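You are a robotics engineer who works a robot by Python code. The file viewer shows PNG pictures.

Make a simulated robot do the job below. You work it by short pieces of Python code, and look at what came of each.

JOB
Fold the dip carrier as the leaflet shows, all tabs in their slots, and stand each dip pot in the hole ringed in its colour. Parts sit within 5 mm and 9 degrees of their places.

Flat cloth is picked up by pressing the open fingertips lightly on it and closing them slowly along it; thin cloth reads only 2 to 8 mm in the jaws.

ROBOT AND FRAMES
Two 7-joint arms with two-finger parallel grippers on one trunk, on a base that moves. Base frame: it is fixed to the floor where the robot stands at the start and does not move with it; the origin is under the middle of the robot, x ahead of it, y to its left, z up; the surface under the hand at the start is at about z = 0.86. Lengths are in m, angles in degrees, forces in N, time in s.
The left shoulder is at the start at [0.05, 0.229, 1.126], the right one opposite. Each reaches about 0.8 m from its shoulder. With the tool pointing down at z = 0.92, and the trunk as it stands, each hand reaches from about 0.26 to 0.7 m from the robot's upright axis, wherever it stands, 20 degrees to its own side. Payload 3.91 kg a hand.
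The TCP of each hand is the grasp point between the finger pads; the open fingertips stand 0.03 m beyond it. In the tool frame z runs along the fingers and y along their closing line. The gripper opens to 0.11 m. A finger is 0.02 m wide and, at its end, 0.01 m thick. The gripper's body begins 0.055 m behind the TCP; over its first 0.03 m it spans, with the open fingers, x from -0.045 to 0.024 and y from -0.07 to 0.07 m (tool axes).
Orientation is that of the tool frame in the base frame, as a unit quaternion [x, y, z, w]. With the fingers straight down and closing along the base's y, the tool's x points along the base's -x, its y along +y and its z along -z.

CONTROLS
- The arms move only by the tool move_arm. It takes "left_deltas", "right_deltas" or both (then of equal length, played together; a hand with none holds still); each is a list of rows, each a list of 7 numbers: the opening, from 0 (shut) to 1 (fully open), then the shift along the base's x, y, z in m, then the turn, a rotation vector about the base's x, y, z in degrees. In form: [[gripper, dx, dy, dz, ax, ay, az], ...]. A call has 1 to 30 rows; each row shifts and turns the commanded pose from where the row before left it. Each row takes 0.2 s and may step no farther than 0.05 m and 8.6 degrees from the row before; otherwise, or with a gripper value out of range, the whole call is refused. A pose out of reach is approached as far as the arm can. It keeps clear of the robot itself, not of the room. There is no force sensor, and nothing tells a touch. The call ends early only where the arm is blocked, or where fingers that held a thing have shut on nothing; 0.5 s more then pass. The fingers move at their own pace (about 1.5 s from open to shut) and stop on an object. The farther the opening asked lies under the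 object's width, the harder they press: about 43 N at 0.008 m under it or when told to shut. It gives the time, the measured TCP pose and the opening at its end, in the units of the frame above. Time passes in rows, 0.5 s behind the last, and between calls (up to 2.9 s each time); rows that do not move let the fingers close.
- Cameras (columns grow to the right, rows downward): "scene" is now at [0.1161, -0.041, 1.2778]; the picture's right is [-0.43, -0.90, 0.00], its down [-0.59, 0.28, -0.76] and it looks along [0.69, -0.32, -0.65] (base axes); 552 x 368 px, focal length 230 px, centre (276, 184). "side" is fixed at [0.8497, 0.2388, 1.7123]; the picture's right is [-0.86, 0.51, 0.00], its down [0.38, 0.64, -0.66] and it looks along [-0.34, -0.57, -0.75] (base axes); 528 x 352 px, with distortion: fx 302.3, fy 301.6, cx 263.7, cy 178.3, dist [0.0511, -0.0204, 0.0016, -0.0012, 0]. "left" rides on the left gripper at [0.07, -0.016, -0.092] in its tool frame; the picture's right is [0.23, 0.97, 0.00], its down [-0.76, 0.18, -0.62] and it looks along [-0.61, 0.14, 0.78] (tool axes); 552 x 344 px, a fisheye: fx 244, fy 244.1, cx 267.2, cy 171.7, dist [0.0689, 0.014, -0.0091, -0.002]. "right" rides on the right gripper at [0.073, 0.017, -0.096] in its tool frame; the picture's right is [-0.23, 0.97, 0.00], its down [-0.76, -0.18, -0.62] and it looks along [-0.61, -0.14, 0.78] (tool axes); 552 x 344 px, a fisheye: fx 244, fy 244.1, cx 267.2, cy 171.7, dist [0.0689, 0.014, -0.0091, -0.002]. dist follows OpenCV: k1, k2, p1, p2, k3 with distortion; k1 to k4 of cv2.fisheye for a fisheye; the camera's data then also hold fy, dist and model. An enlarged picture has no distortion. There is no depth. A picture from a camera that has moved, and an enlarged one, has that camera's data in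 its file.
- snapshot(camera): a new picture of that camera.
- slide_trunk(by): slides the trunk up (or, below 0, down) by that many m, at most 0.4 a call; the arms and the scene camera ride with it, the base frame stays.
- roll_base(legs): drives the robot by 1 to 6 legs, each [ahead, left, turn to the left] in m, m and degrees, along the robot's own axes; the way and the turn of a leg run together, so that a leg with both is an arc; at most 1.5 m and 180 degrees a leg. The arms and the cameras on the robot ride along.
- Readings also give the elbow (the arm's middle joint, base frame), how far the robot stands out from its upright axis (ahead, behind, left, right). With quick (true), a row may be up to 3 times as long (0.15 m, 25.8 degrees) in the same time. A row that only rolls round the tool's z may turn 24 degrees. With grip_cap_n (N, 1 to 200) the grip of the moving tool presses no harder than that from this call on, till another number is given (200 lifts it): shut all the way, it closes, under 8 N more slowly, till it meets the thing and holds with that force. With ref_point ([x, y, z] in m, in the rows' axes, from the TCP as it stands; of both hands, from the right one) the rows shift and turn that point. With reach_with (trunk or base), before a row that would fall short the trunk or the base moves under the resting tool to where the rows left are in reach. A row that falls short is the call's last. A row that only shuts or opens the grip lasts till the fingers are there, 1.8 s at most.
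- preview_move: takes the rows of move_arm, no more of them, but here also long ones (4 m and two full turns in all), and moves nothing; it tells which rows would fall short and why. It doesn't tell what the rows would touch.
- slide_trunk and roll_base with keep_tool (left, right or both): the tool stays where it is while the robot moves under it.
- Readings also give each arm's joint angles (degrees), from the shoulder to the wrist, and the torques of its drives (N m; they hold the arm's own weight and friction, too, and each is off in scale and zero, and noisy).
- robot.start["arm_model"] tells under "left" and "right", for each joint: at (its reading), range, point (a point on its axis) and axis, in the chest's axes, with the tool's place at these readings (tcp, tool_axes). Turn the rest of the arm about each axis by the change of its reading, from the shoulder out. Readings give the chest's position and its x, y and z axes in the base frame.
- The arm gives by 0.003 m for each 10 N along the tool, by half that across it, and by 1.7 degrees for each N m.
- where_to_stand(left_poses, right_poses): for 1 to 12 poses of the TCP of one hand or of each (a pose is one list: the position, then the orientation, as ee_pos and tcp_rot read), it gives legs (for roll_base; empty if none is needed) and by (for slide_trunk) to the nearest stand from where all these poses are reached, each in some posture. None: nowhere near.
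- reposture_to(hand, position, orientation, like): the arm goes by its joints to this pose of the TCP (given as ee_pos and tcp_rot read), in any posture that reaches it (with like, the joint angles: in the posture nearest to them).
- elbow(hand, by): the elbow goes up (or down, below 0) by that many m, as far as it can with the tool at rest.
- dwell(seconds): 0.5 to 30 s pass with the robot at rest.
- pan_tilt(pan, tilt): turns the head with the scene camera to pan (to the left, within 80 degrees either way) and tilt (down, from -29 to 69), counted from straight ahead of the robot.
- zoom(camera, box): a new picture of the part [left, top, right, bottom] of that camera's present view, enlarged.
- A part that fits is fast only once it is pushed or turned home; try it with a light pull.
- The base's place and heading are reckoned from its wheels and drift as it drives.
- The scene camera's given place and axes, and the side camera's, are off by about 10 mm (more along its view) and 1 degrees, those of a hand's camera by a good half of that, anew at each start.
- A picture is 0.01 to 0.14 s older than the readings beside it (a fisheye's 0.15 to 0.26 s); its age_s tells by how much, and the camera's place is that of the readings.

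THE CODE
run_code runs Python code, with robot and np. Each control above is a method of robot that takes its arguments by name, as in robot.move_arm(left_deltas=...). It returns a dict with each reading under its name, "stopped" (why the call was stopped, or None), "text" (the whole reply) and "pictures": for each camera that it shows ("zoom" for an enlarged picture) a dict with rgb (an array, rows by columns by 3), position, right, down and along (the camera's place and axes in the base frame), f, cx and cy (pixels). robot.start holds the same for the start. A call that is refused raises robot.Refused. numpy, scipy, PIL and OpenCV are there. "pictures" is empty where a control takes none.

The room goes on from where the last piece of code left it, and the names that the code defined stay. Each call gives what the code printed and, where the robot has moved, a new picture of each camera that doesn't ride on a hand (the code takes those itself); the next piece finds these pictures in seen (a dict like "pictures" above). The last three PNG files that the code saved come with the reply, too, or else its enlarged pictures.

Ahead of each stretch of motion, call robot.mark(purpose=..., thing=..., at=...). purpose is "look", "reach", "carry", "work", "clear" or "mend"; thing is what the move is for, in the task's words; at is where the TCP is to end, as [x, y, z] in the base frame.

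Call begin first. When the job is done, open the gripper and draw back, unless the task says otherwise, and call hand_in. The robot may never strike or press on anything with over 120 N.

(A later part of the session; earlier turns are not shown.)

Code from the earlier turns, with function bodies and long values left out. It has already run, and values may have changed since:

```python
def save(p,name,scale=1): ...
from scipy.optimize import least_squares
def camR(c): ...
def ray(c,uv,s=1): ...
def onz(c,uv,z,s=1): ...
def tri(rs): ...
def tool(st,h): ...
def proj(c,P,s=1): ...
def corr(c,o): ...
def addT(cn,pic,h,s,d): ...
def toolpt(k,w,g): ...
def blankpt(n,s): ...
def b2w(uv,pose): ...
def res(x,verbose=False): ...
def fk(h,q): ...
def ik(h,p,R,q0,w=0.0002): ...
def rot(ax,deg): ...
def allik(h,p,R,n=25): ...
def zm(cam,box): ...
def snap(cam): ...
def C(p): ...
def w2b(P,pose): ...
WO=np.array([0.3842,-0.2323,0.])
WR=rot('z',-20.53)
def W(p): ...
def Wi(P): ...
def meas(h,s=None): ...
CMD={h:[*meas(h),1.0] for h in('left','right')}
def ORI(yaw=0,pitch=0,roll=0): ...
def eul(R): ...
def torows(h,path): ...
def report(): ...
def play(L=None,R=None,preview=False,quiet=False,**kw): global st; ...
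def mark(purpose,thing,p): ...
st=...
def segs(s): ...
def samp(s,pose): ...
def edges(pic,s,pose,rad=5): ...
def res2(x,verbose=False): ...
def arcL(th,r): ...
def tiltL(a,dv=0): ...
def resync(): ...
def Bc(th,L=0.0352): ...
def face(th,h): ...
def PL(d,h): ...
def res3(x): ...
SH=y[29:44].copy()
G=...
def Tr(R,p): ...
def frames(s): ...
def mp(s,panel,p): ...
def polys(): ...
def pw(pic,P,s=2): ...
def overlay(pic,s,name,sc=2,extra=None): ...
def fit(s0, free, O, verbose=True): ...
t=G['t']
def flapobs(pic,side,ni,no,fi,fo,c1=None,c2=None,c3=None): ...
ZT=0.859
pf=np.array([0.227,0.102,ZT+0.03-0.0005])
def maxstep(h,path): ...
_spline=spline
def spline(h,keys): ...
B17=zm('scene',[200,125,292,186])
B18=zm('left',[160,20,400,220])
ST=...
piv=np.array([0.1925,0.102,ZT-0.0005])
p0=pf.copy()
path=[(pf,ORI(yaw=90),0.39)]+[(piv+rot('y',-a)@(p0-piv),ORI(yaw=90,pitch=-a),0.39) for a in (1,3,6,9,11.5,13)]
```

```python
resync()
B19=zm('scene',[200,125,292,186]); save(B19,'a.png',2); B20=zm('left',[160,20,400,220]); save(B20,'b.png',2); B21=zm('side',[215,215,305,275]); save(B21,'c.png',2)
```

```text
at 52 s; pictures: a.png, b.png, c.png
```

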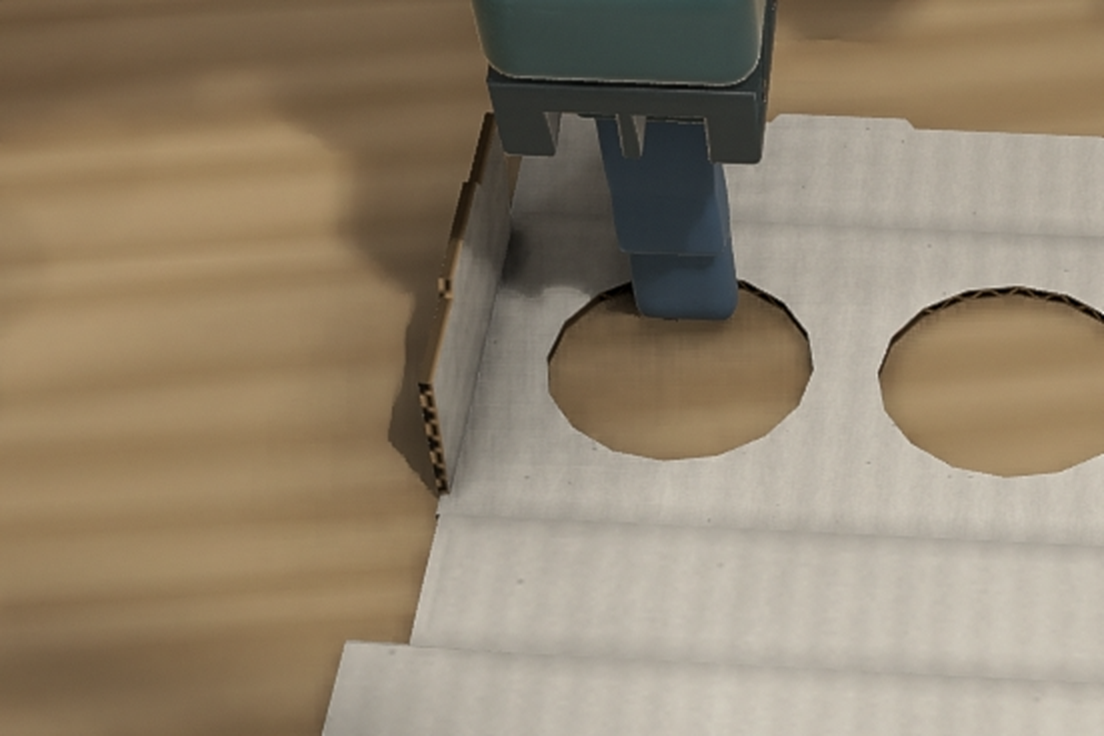

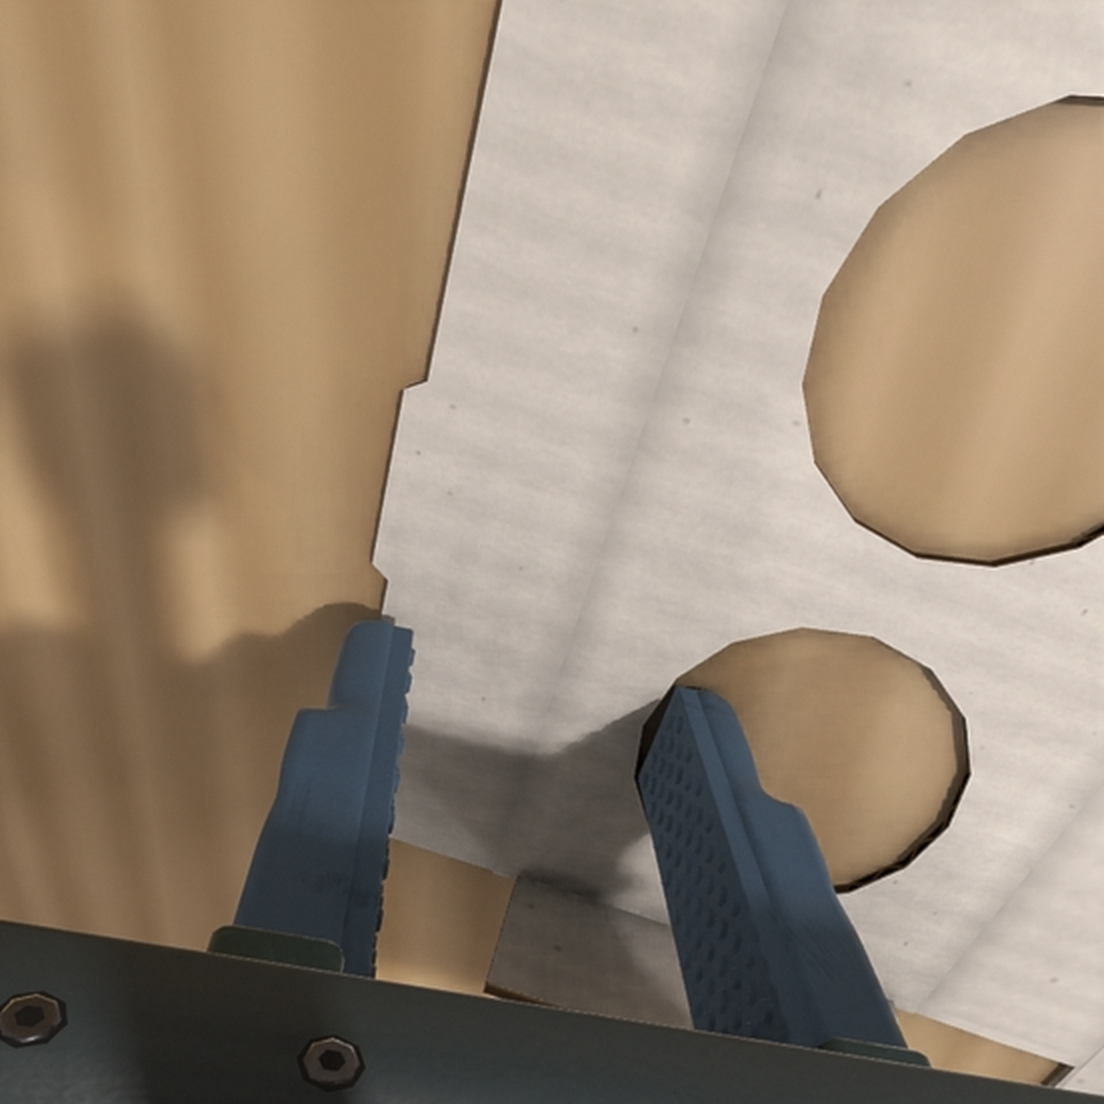

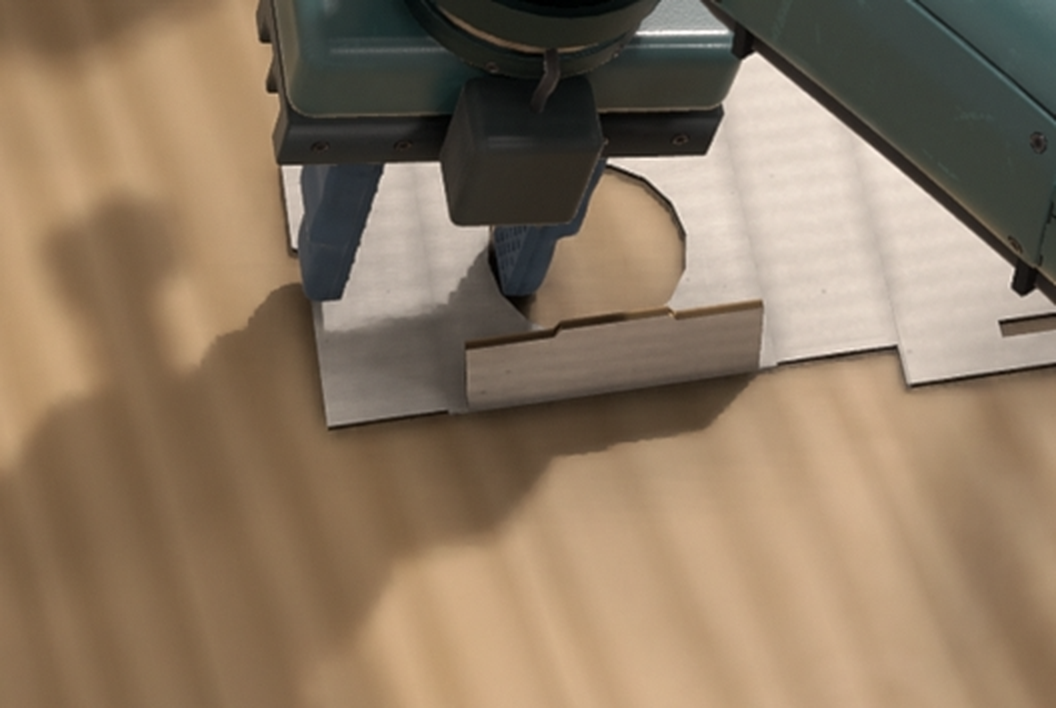

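```python
pf=np.array([0.228,0.1025,ZT+0.03-0.0015])
mark('mend','front wall of the dip carrier',pf)
path=spline('left',[(2,[0.224,0.1025,ZT+0.03+0.009],ORI(yaw=90,pitch=-6),0.57),(3,pf,ORI(yaw=90),None)])+[(pf,ORI(yaw=90),0.37)]
play(L=path,grip_cap_n=36)
piv=np.array([0.194,0.1025,ZT-0.0015]); p0=pf.copy()
def tiltF(a,dw=0,dz=0): return piv+rot('y',-a)@(p0-piv-[dw/2,0,0])+[0,0,dz]
path=[(tiltF(a),ORI(yaw=90,pitch=-a),0.37) for a in (2,6,10,12)]
mark('work','front wall of the dip carrier',path[-1][0])
try: play(L=path)
except RuntimeError: resync()
B20=zm('left',[160,20,400,220]); save(B20,'b.png',2); B21=zm('side',[215,215,305,275]); save(B21,'c.png',2)
```

```text
left pos [228.8 101.3 890.3] err [ 0.8 -1.2  2.8] ypr [90.  0. -0.] w 0.0491 q [86.2, 12.1, -92.6, 62.5, -91.7, 85.3, -42.4] tau [12.99, -1.13, 4.75, -1.12, 0.25, 0.17, 0.13]
right pos [ 177.  -100.7  891.5] err [-0.3 -0.  -0.1] ypr [-0.2 -0.5  0.1] w 0.0586 q [85.4, 33.5, -91.3, 90.5, -94.3, 85.9, -119.7] tau [11.88, 0.03, 5.7, -0.22, 0.05, 0.12, -0.05]
t 53.8 chest [0.0813, -0.1012, 1.125] stopped None
left pos [222.9 102.3 896.3] err [ 1.9 -0.2  2.4] ypr [ 90.1 -11.    0. ] w 0.0485 q [87.6, 18.1, -94.5, 77.5, -100.5, 78.3, -31.9] tau [12.99, -0.47, 4.68, -0.69, -0.41, -0.19, 0.24]
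right pos [ 176.3 -100.2  894.1] err [-0.9  0.5  2.5] ypr [-0.1 -0.7  0.1] w 0.0586 q [85.5, 33.6, -91.2, 90.6, -94.3, 86.0, -119.7] tau [10.84, 0.0, 5.01, -0.39, -0.05, -0.09, -0.04]
t 55.1 chest [0.0811, -0.1012, 1.125] stopped None
at 55 s; pictures: scene, side, b.png, c.png
```

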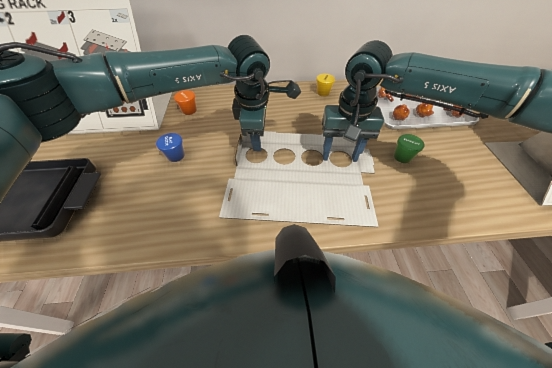

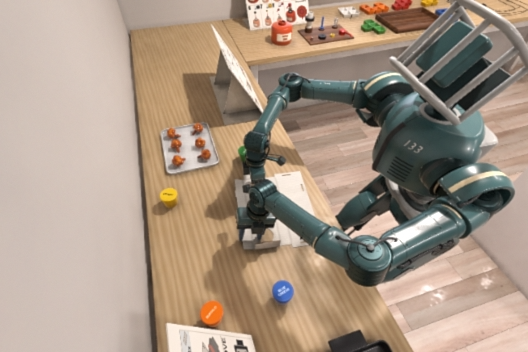

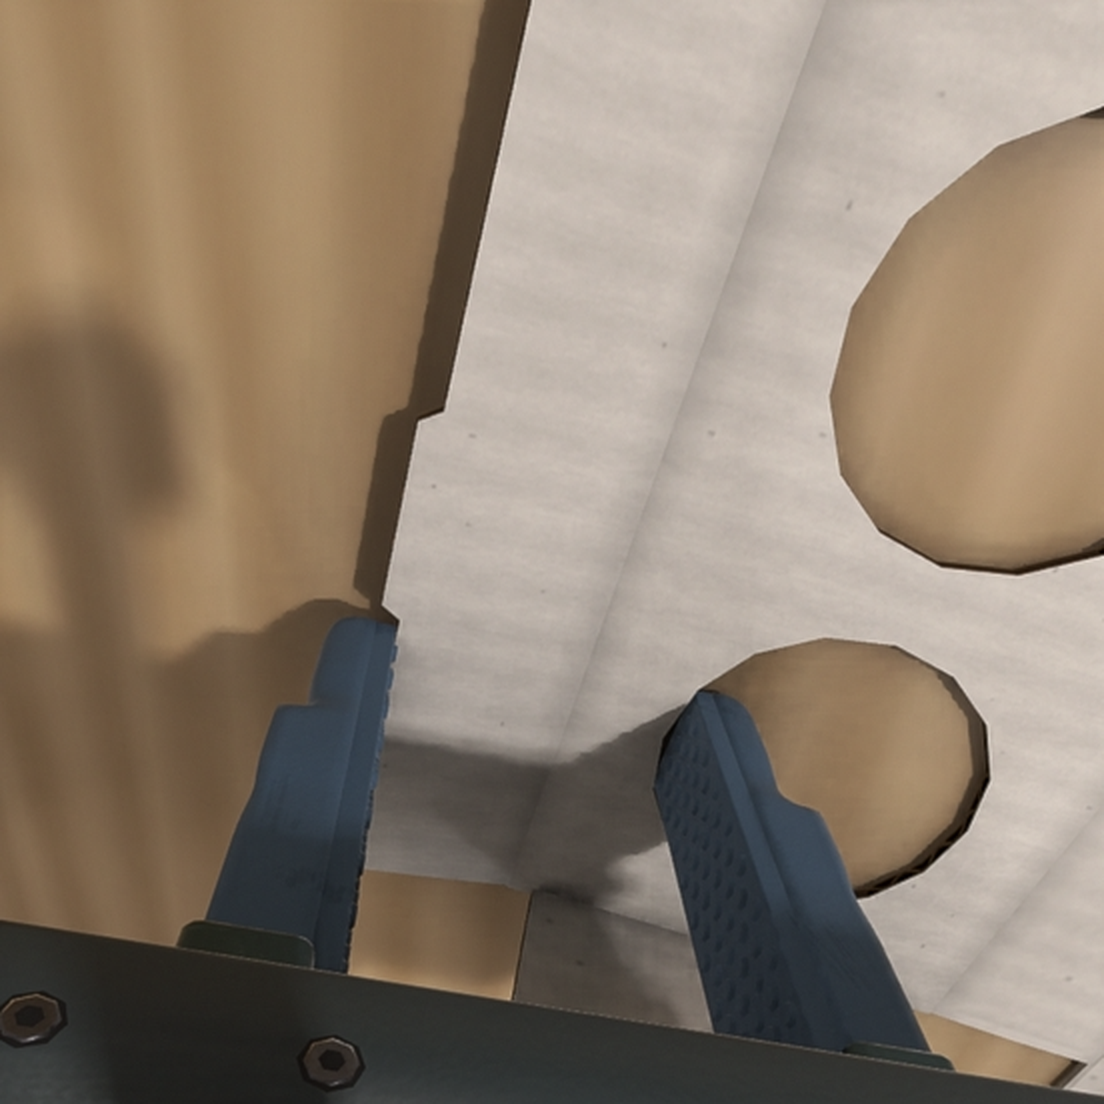

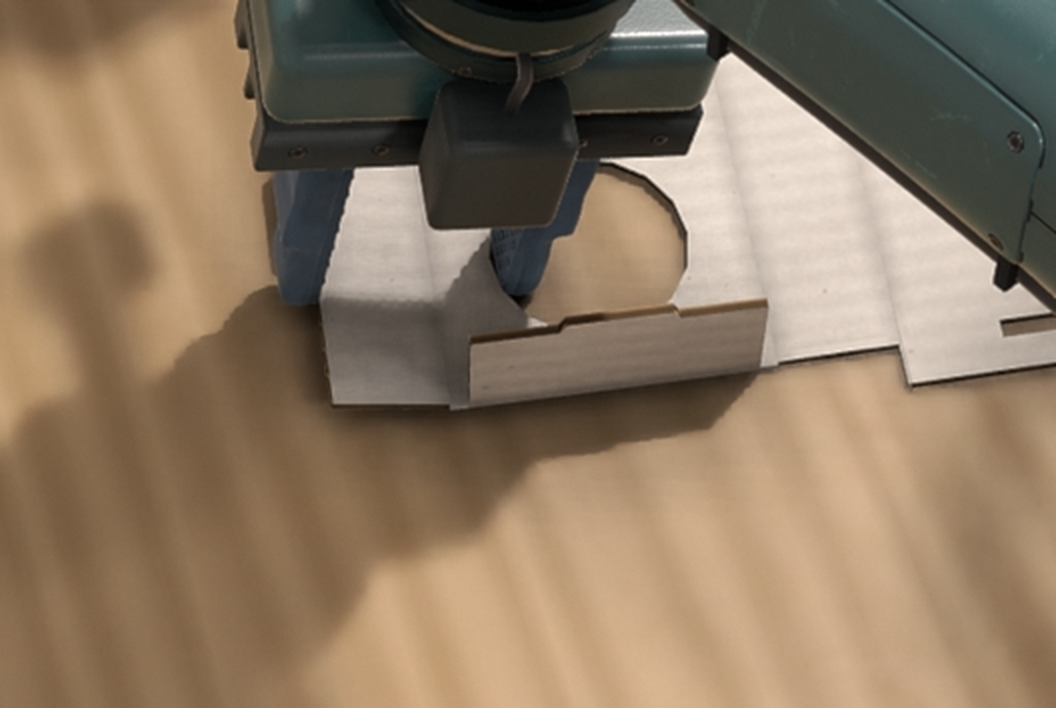

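```python
def tiltF2(a,dw): return tiltF(a,dw)+[0.009*(1-np.cos(np.radians(a)))+0.0005,0,0.0005]
path=[(tiltF2(a,dw),ORI(yaw=90,pitch=-a),g) for a,dw,g in ((15,.0008,.35),(20,.0015,.35),(26,.0026,.32),(32,.004,.32),(36,.005,.32),(38,.0056,.32))]
mark('work','front wall of the dip carrier',path[-1][0])
try: play(L=path)
except RuntimeError: resync()
B20=zm('left',[160,20,400,220]); save(B20,'b.png',2); B21=zm('side',[215,215,305,275]); save(B21,'c.png',2); B22=zm('right',[330,60,530,220]); save(B22,'a.png',2)
```

```text
['stopped in row 4 (left hand): the held thing left the tool; the commanded pose is now the measured one']
left pos [212.2 102.9 899.5] err [ 9.7  0.4 -1.3] ypr [ 90.1 -29.    0.4] w 0.035 q [88.5, 24.0, -98.9, 95.7, -120.9, 71.9, -14.1] tau [14.57, -0.37, 6.87, -1.13, -0.35, 0.02, 0.13]
right pos [177.  -99.7 894.2] err [-0.3  1.1  2.6] ypr [-0.2 -0.5 -0. ] w 0.0586 q [85.4, 33.6, -91.3, 90.7, -94.3, 86.0, -119.6] tau [12.39, 0.65, 6.38, 0.27, 0.04, 0.01, -0.03]
t 56.7 chest [0.0818, -0.1014, 1.1249] stopped stopped in row 4 (left hand): the held thing left the tool; the commanded pose is now the measured one
at 57 s; pictures: scene, side, b.png, c.png, a.png
```

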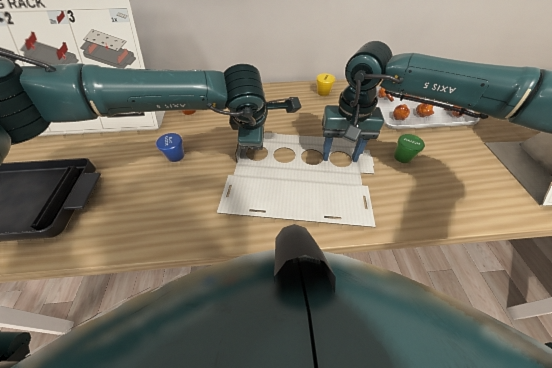

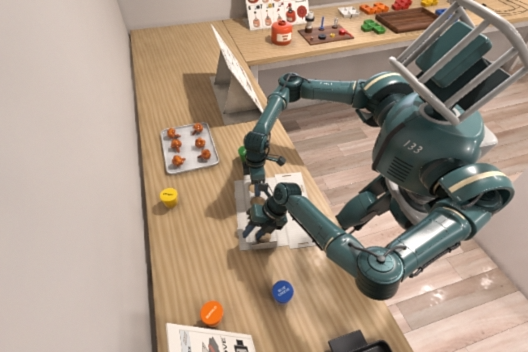

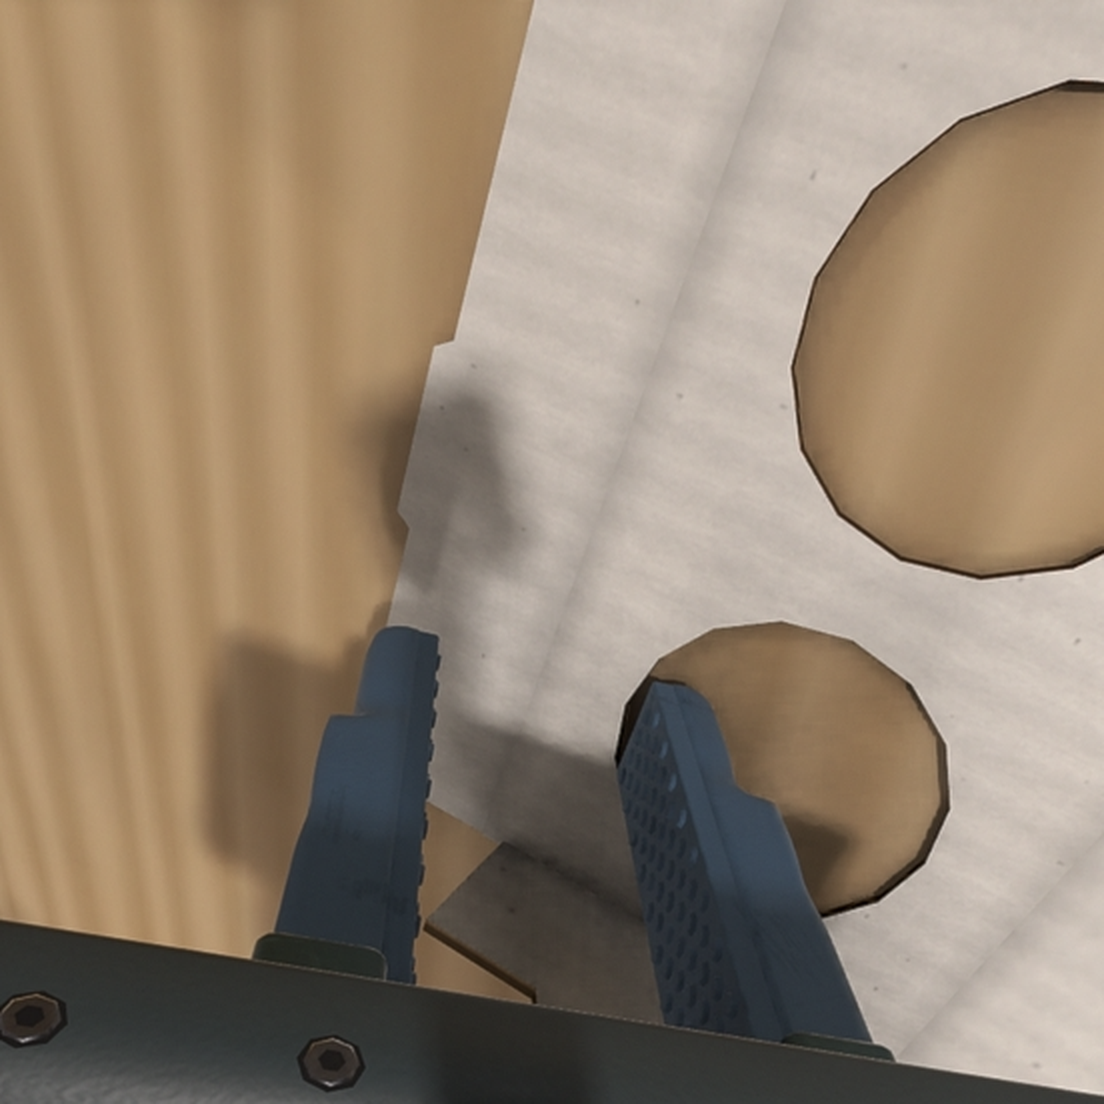

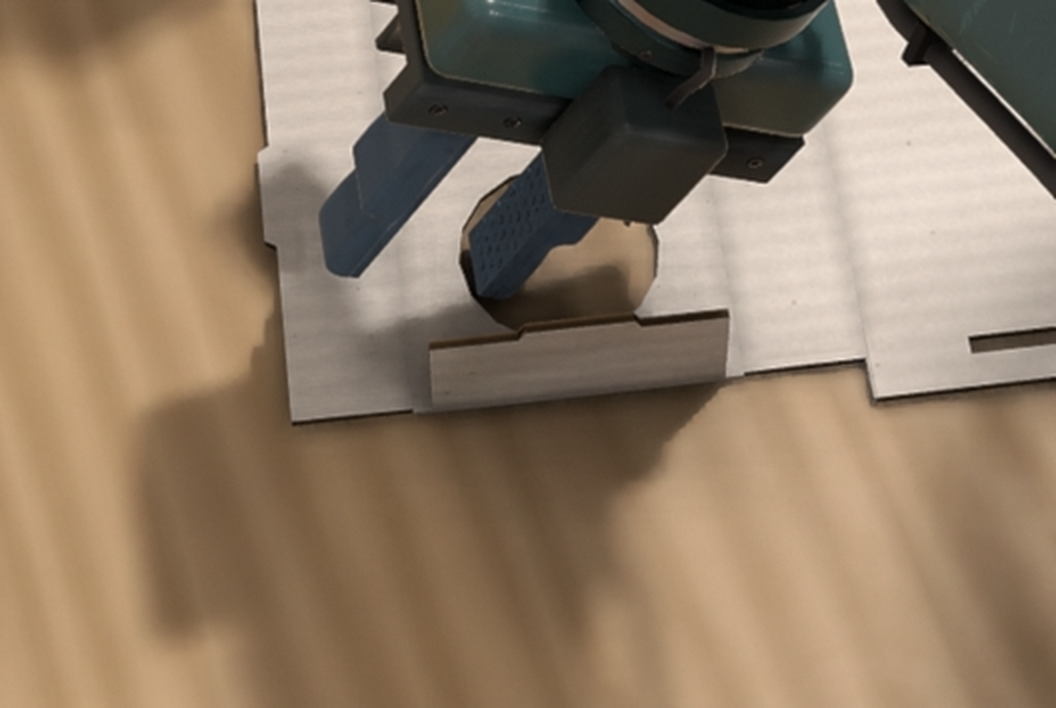

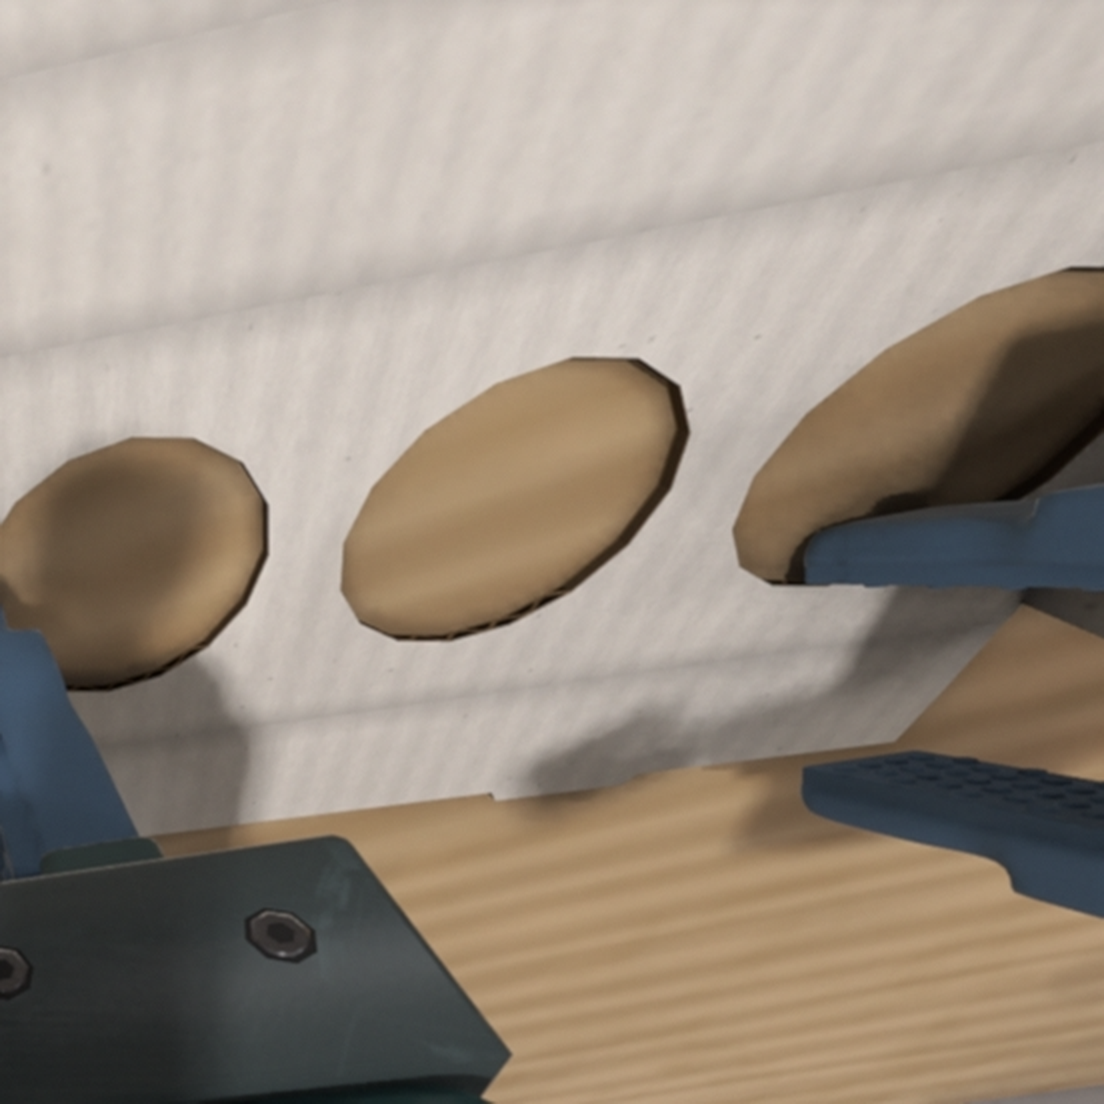

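```python
def st2pose(s): P=W(s[:3]); return np.array([P[0],P[1],np.radians(s[3]-20.53),s[2]+0.003])
def fitflat(pics,s0,rads=(8,4,3),freez=False):
    s=s0.copy(); fr=[0,1,3]+([2] if freez else []); sc=np.array([.001,.001,.001,.3])
    for rad in rads:
        ED_=[edges(p_,SH,st2pose(s),rad) for p_ in pics]
        def f(z):
            s2=s.copy(); s2[fr]+=z*sc[fr]; P,_=samp(SH,st2pose(s2))
            return np.concatenate([((proj(C(p_),P[E[:,0].astype(int)])-E[:,1:3])*E[:,3:5]).sum(1) for p_,E in zip(pics,ED_) if len(E)])
        so=least_squares(f,np.zeros(len(fr)),loss='cauchy',f_scale=rad/4); s[fr]+=so.x*sc[fr]
    print('flat fit',(s[:3]*1000).round(1),s[3].round(2),len(so.fun),np.median(abs(so.fun)).round(2)); return s
P1=zm('scene',[205,120,385,240])
ST=np.array([0.0045,0.007,.859,-2.4,0,0,0,91,0,0,0])
ST=fitflat([P1],ST); overlay(P1,ST,'a.png')
P2=zm('right',[120,0,440,220]); SR=fitflat([P2,B22],ST,freez=True); SLf=fitflat([B20],ST,freez=True)
overlay(P2,SR,'b.png')
def ikw(h,p,R,q0=None):
    A=np.array(st['chest axes']); q,e1,e2=ik(h,A@(W(p)-np.array(st['chest position'])),A@WR@R,np.array(st[h+'_joint angles']) if q0 is None else q0); return q.round(0),round(e1,4),round(e2,1)
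print(ikw('left',[0.225,0.1,0.95],ORI(yaw=88,pitch=10)))
```

```text
flat fit [  4.7   7.5 859. ] -2.42 153 0.31
flat fit [  4.2   6.  859. ] -2.28 125 0.28
flat fit [  5.    9.5 859.1] -2.49 29 0.15
(array([ 88.,   7., -83.,  51., -89., 102., -50.]), np.float64(0.0), np.float64(0.0))
at 57 s; pictures: a.png, b.png
```

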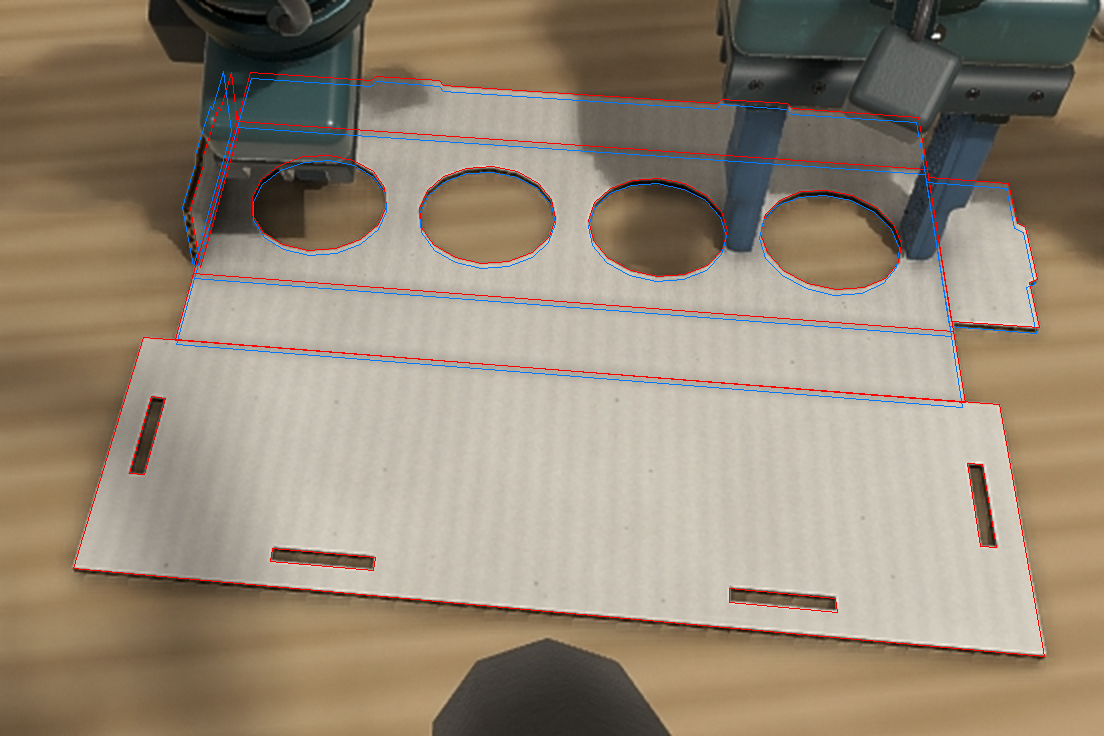

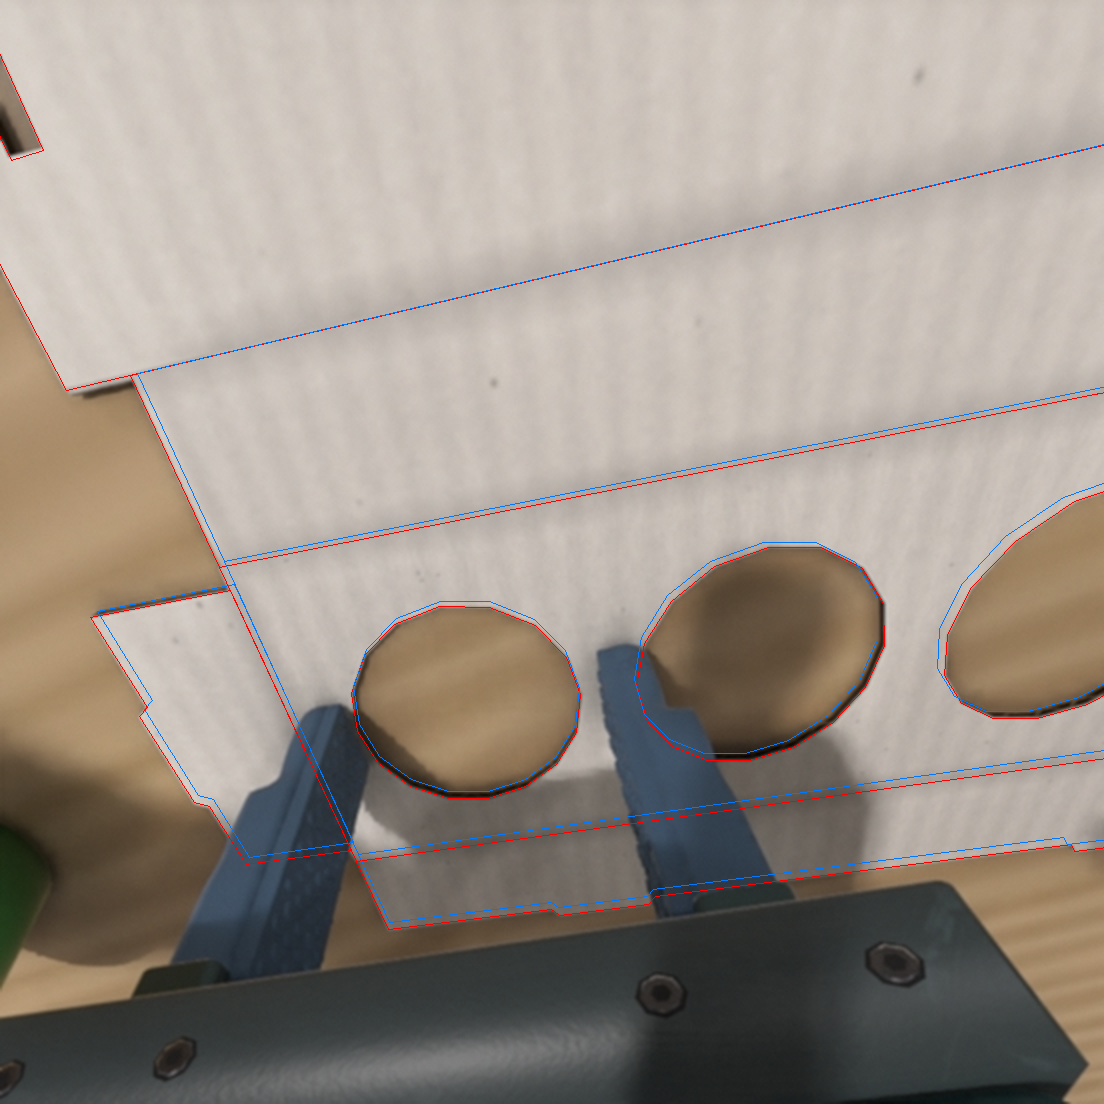

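```python
WYAW=-20.53
def reframe(du,dv,dyaw):
    global WO,WR,WYAW
    old={h:(W(CMD[h][0]),WR@CMD[h][1]) for h in CMD}
    WO=W([du,dv,0]); WYAW+=dyaw; WR=rot('z',WYAW)
    for h in CMD: CMD[h][0],CMD[h][1]=Wi(old[h][0]),WR.T@old[h][1]
def st2pose(s): P=W(s[:3]); return np.array([P[0],P[1],np.radians(s[3]+WYAW),s[2]+0.003])
reframe(0.0045,0.007,-2.35); ST=np.array([0,0,.859,0,0,0,0,91,0,0,0])
def tcp_for(pt,R,tp): return np.array(pt)-R@np.array(tp)   # TCP that puts tool point tp at pt
e0=np.array([G['u0'],0,ZT])
def up(p,a): return e0+rot('y',-a)@(np.array(p)-e0)
RLf=ORI(yaw=90,pitch=8); wF=0.0468
rim=up([0.2025,0.1035,ZT+0.003],18)
pLf=tcp_for(rim,RLf,[0,wF/2,0.03-0.006])
pw_=np.array([0.1772,-0.068,ZT+0.03-0.001])
mark('mend','web of the top panel of the dip carrier',pw_)
play(L=spline('left',[(2,CMD['left'][0]+[0.0,0,0.014],ORI(yaw=91,pitch=-25),None),(6,pLf+[0.004,0,0],RLf,0.68)]),
     R=spline('right',[(2,CMD['right'][0]+[0,0.008,0.008],None,0.38),(3,pw_+[0,0,0.009],ORI(),None),(3,pw_,None,None)]),grip_cap_n=25)
play(R=[(pw_,ORI(),0.08)],grip_cap_n=25)
if 0.012<st['right_grip_width']<0.021:
    path=[(up(pw_+[0,0,0.001],a),ORI(pitch=-a),0.08) for a in (1,4,8,12,16,18)]
    mark('mend','dip carrier',path[-1][0]); play(R=path)
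B20=zm('left',[140,20,420,240]); ST[9]=18; overlay(B20,ST,'a.png'); save(zm('side',[200,170,320,270]),'b.png',2)
```

```text
left pos [219.8 103.6 945.5] err [-2.3  0.1  0.3] ypr [90.3  7.7 -0.6] w 0.0748 q [91.0, 7.8, -90.4, 52.4, -83.8, 96.0, -50.1] tau [16.1, -0.79, 5.42, -1.12, 0.25, 0.27, 0.12]
right pos [177.1 -69.7 889.5] err [-0.1 -1.7  1.5] ypr [ 0.  -0.1  0. ] w 0.0415 q [85.0, 28.3, -91.2, 87.1, -94.3, 86.2, -115.6] tau [10.48, -0.05, 5.27, -0.27, 0.03, -0.26, -0.09]
t 58.5 chest [0.0813, -0.1013, 1.1251] stopped None
left pos [219.3 103.6 945.5] err [-2.9  0.1  0.3] ypr [90.4  7.4 -0.5] w 0.0748 q [91.0, 8.0, -90.4, 52.9, -83.9, 95.9, -49.8] tau [16.54, -0.34, 5.29, -1.29, 0.17, 0.21, 0.16]
right pos [177.2 -69.1 889.5] err [ 0.  -1.1  1.5] ypr [ 0.  -0.1  0. ] w 0.0158 q [85.0, 28.2, -91.2, 87.0, -94.3, 86.2, -115.7] tau [9.91, -0.8, 4.41, -0.2, 0.01, -0.22, -0.02]
t 59.8 chest [0.0813, -0.1012, 1.125] stopped None
left pos [219.7 103.6 945.2] err [-2.4  0.1  0. ] ypr [90.4  7.4 -0.5] w 0.0748 q [91.0, 7.9, -90.4, 52.9, -83.9, 95.9, -49.8] tau [16.6, -0.28, 5.26, -1.16, 0.14, 0.21, 0.16]
right pos [159.9 -68.6 942.7] err [ 0.7 -0.6  0.2] ypr [ -0.1 -17.9  -0.3] w 0.0157 q [90.9, 33.8, -91.5, 106.4, -107.2, 85.4, -101.1] tau [11.95, -0.55, 6.8, -0.78, -0.12, 0.08, -0.09]
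t 61.4 chest [0.0819, -0.1013, 1.125] stopped None
at 61 s; pictures: scene, side, a.png, b.png
```

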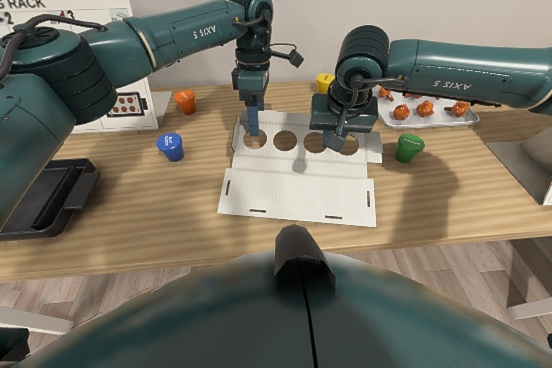

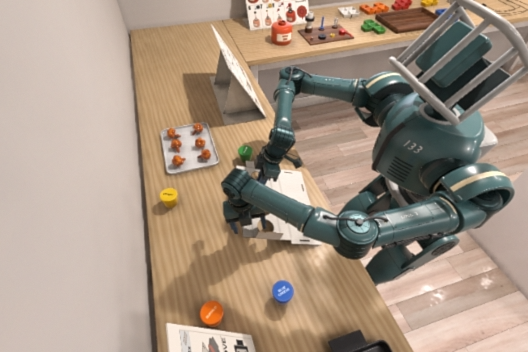

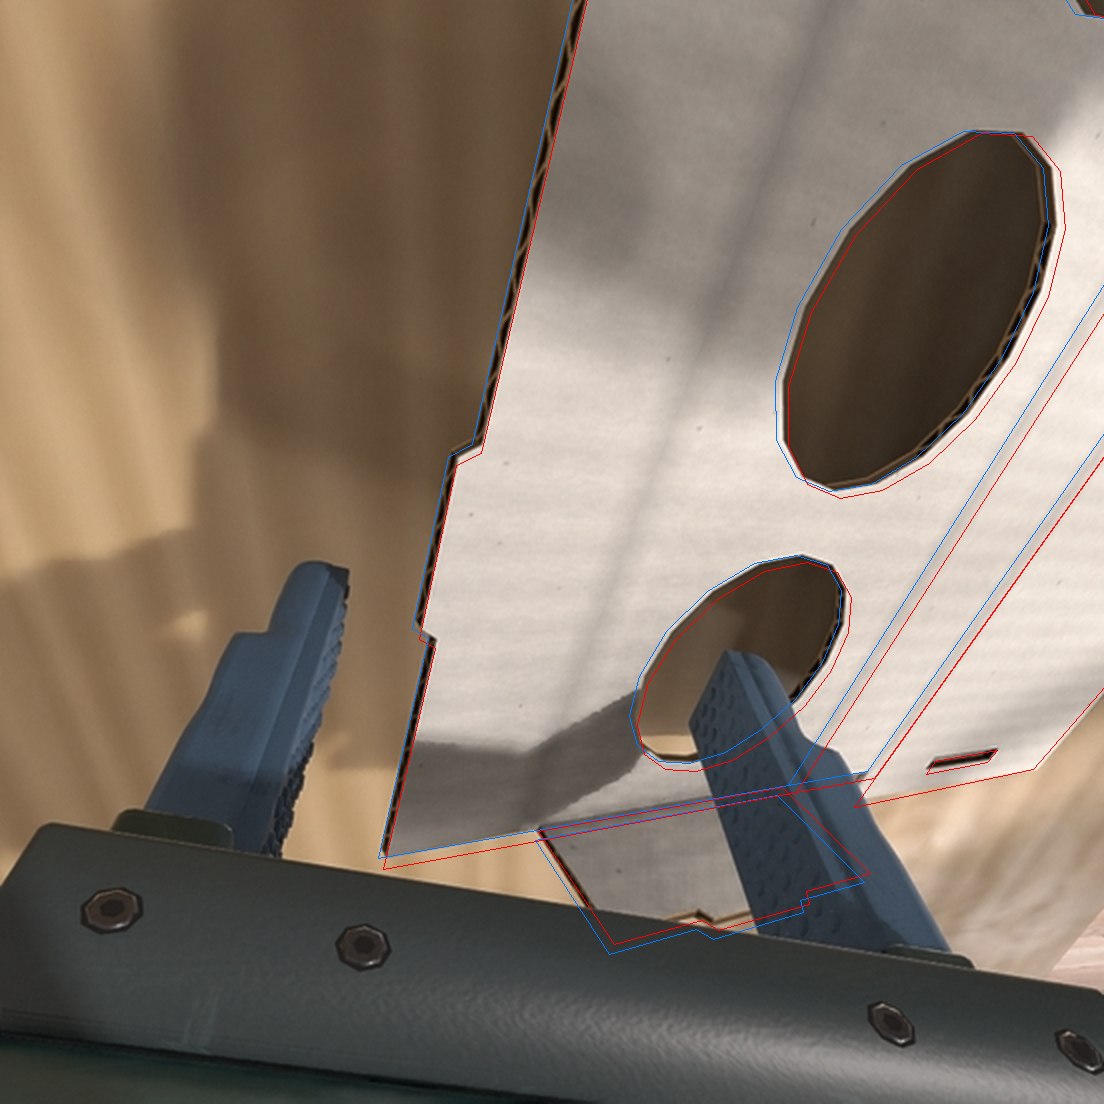

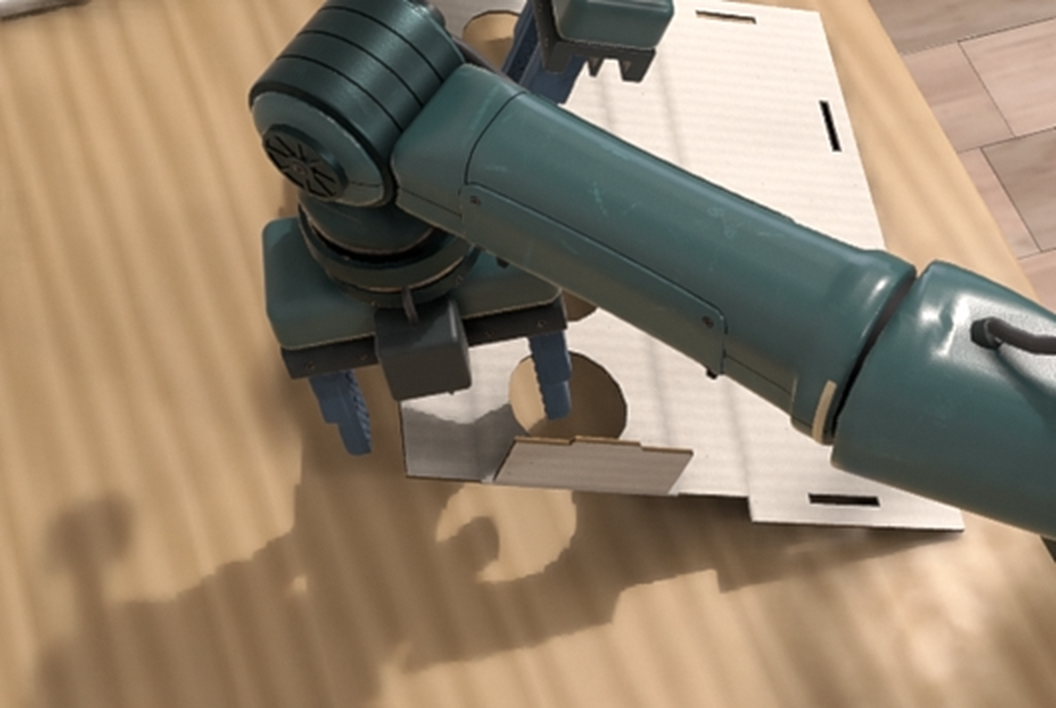

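```python
def pLfor(a,w): return tcp_for(up([0.2025,0.1025,ZT+0.003],a),RLf,[0,w/2,0.03-0.0075])
angs=(20,23,26,28)
pathR=[(up(pw_+[0,0,0.001],a),ORI(pitch=-a),0.08) for a in angs]
pathL=[(pLfor(a,0.0506*np.cos(np.radians(a+8))+0.003*np.sin(np.radians(a+8)))+[0.001,0,0],RLf,0.52) for a in angs]
mark('mend','front wall of the dip carrier',pathL[-1][0])
play(L=pathL,R=pathR)
play(L=[(pathL[-1][0],RLf,0.31)],grip_cap_n=13)
B20=zm('left',[140,20,420,240]); ST[9]=28; overlay(B20,ST,'a.png'); save(zm('side',[200,170,320,270]),'b.png',2)
```

```text
left pos [198.6 100.2 977.7] err [-4.  -2.3  1.3] ypr [90.1  7.8  0.1] w 0.0569 q [93.8, 11.0, -89.0, 60.5, -82.0, 98.9, -44.9] tau [16.54, 0.1, 5.89, -1.17, 0.22, 0.25, 0.17]
right pos [142.1 -67.8 969.8] err [-0.2  0.2  0.8] ypr [ -0.  -27.9   0.1] w 0.0157 q [93.5, 35.6, -91.8, 116.7, -115.0, 87.3, -92.8] tau [10.95, -0.24, 6.6, -0.78, -0.39, 0.03, -0.05]
t 63.3 chest [0.0818, -0.1014, 1.125] stopped None
left pos [199.  100.5 978.1] err [-3.6 -2.   1.7] ypr [90.3  7.9 -0. ] w 0.0409 q [93.8, 10.9, -89.0, 60.2, -82.0, 98.9, -45.1] tau [16.11, -0.78, 5.75, -1.58, 0.26, 0.32, 0.12]
right pos [142.  -67.8 969.6] err [-0.3  0.2  0.6] ypr [  0.2 -27.7   0.1] w 0.0157 q [93.5, 35.6, -91.8, 116.7, -115.1, 87.3, -92.9] tau [11.29, -0.43, 6.46, -1.03, -0.46, 0.13, 0.06]
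t 64.9 chest [0.0818, -0.1014, 1.125] stopped None
at 65 s; pictures: scene, side, a.png, b.png
```

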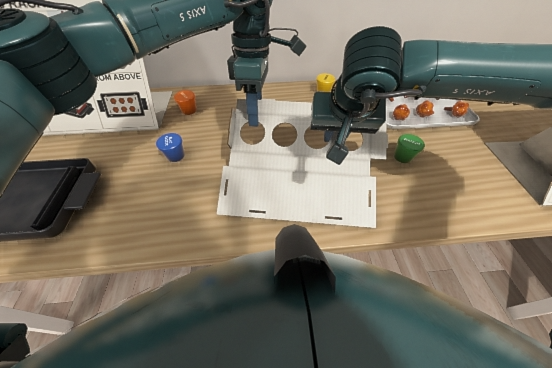

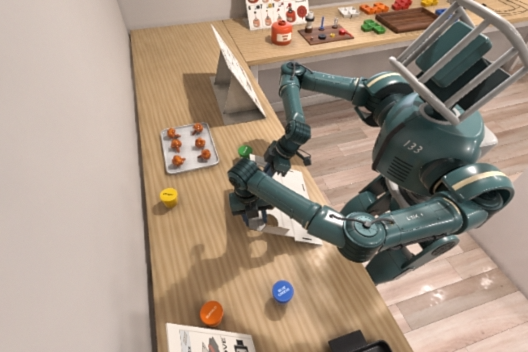

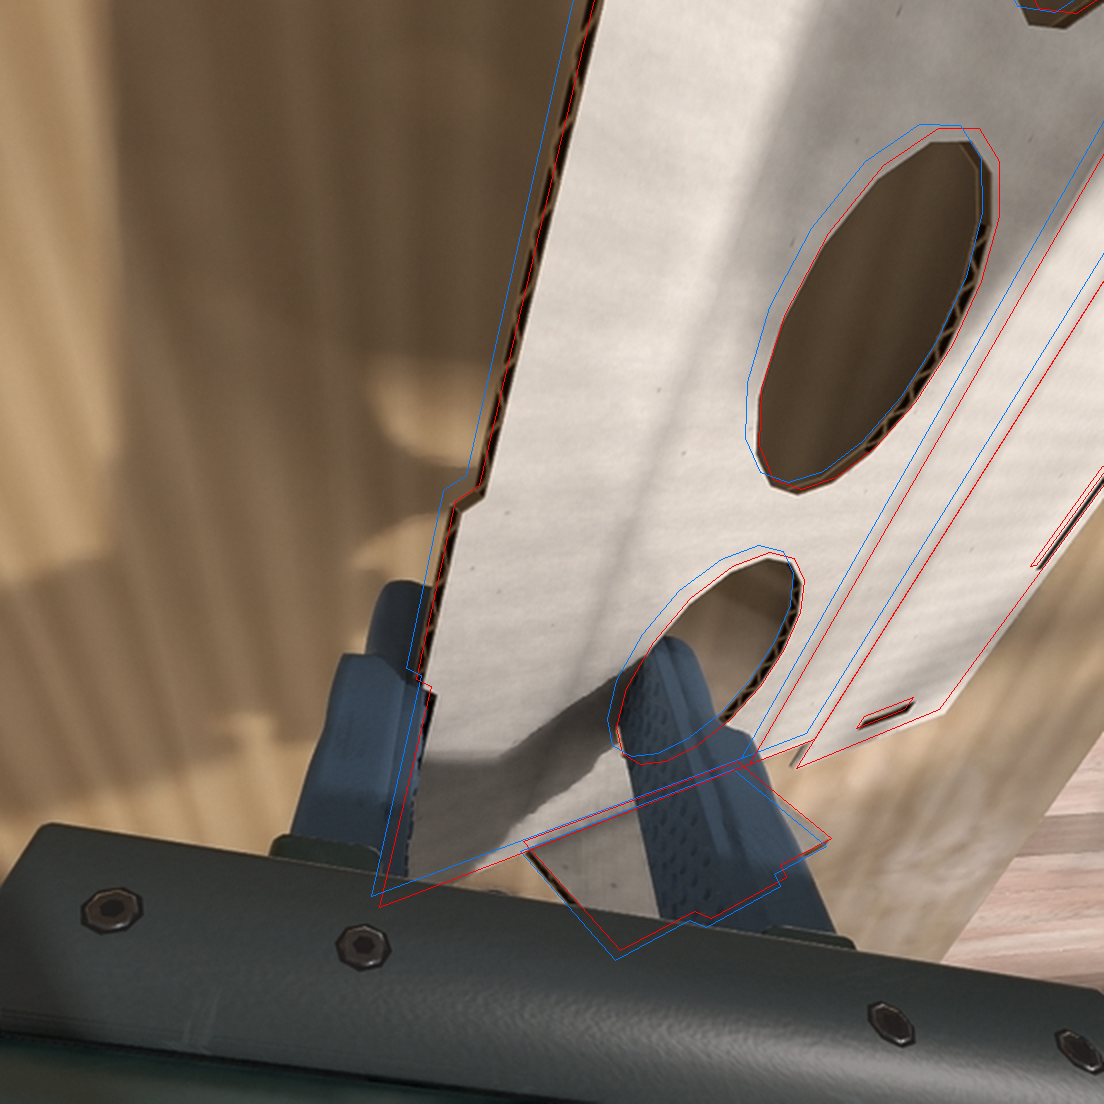

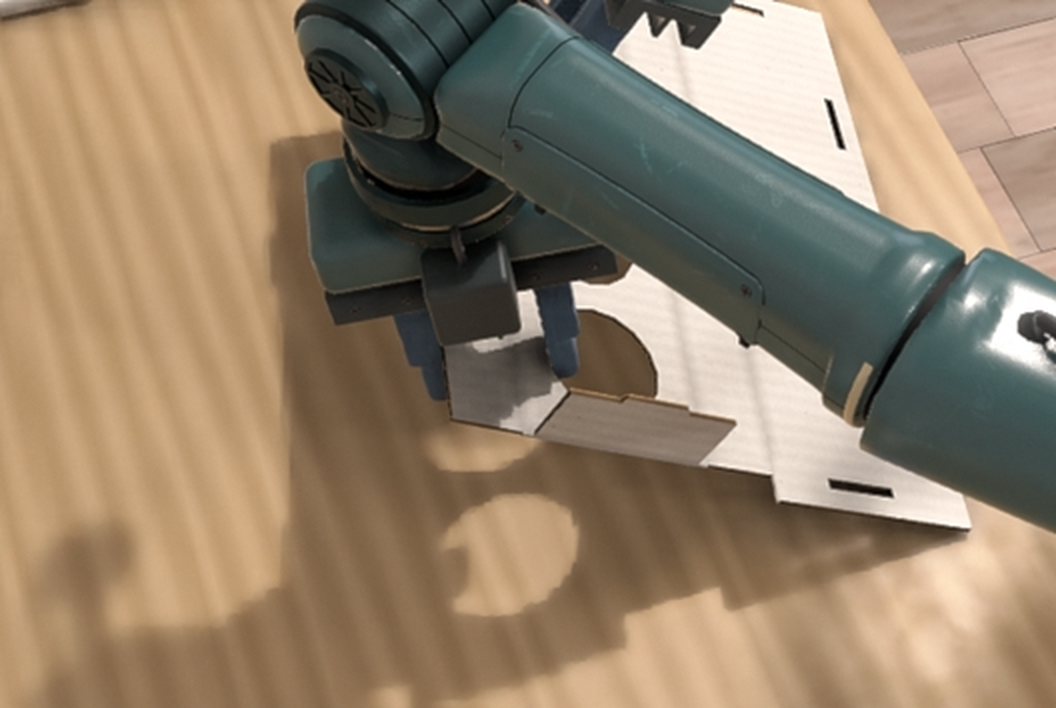

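```python
def pLlow(a):
    k=a/28; R_=ORI(yaw=90,pitch=8*k); w=0.037+0.005*k
    return tcp_for(up([0.2025,0.1025,ZT+0.003+0.0045*(1-k)],a),R_,[0,w/2,0.03-0.0075]),R_
pR,RR,_=CMD['right']
mark('work','front wall of the dip carrier',pLlow(0)[0])
play(R=[(pR,RR,0.36)],quiet=True)
pathL=[(*pLlow(a),0.28) for a in (26.5,23,19,15,11,7,3.5,1,0)]
pr=np.array([0.170,-0.102,ZT+0.033])
pathR=spline('right',[(3,pR+[0.002,-0.002,0.0],None,None),(7,pr+[0,0,0.02],ORI(),0.53)])
try: play(L=pathL,R=pathR)
except RuntimeError: resync()
B20=zm('left',[140,20,420,240]); ST[9]=0; ST[6]=55; overlay(B20,ST,'a.png'); save(zm('side',[200,170,320,270]),'b.png',2); P1=zm('scene',[205,120,385,240]); overlay(P1,ST,'c.png')
```

```text
left pos [218.1 101.9 892.1] err [-2.9 -0.6  3.1] ypr [89.9  0.7 -0.2] w 0.0434 q [86.6, 11.7, -93.0, 62.1, -90.5, 85.6, -45.0] tau [13.66, -0.42, 4.72, -0.33, 0.02, -0.1, 0.15]
right pos [ 169.6 -102.3  910.7] err [-0.4 -0.3 -1.3] ypr [ 0.  -0.  -0.1] w 0.0587 q [87.0, 34.6, -90.4, 92.5, -92.6, 88.0, -116.9] tau [12.12, -0.38, 6.43, -0.65, 0.11, 0.0, -0.1]
t 68.2 chest [0.0817, -0.1014, 1.125] stopped None
at 68 s; pictures: scene, side, a.png, b.png, c.png
```

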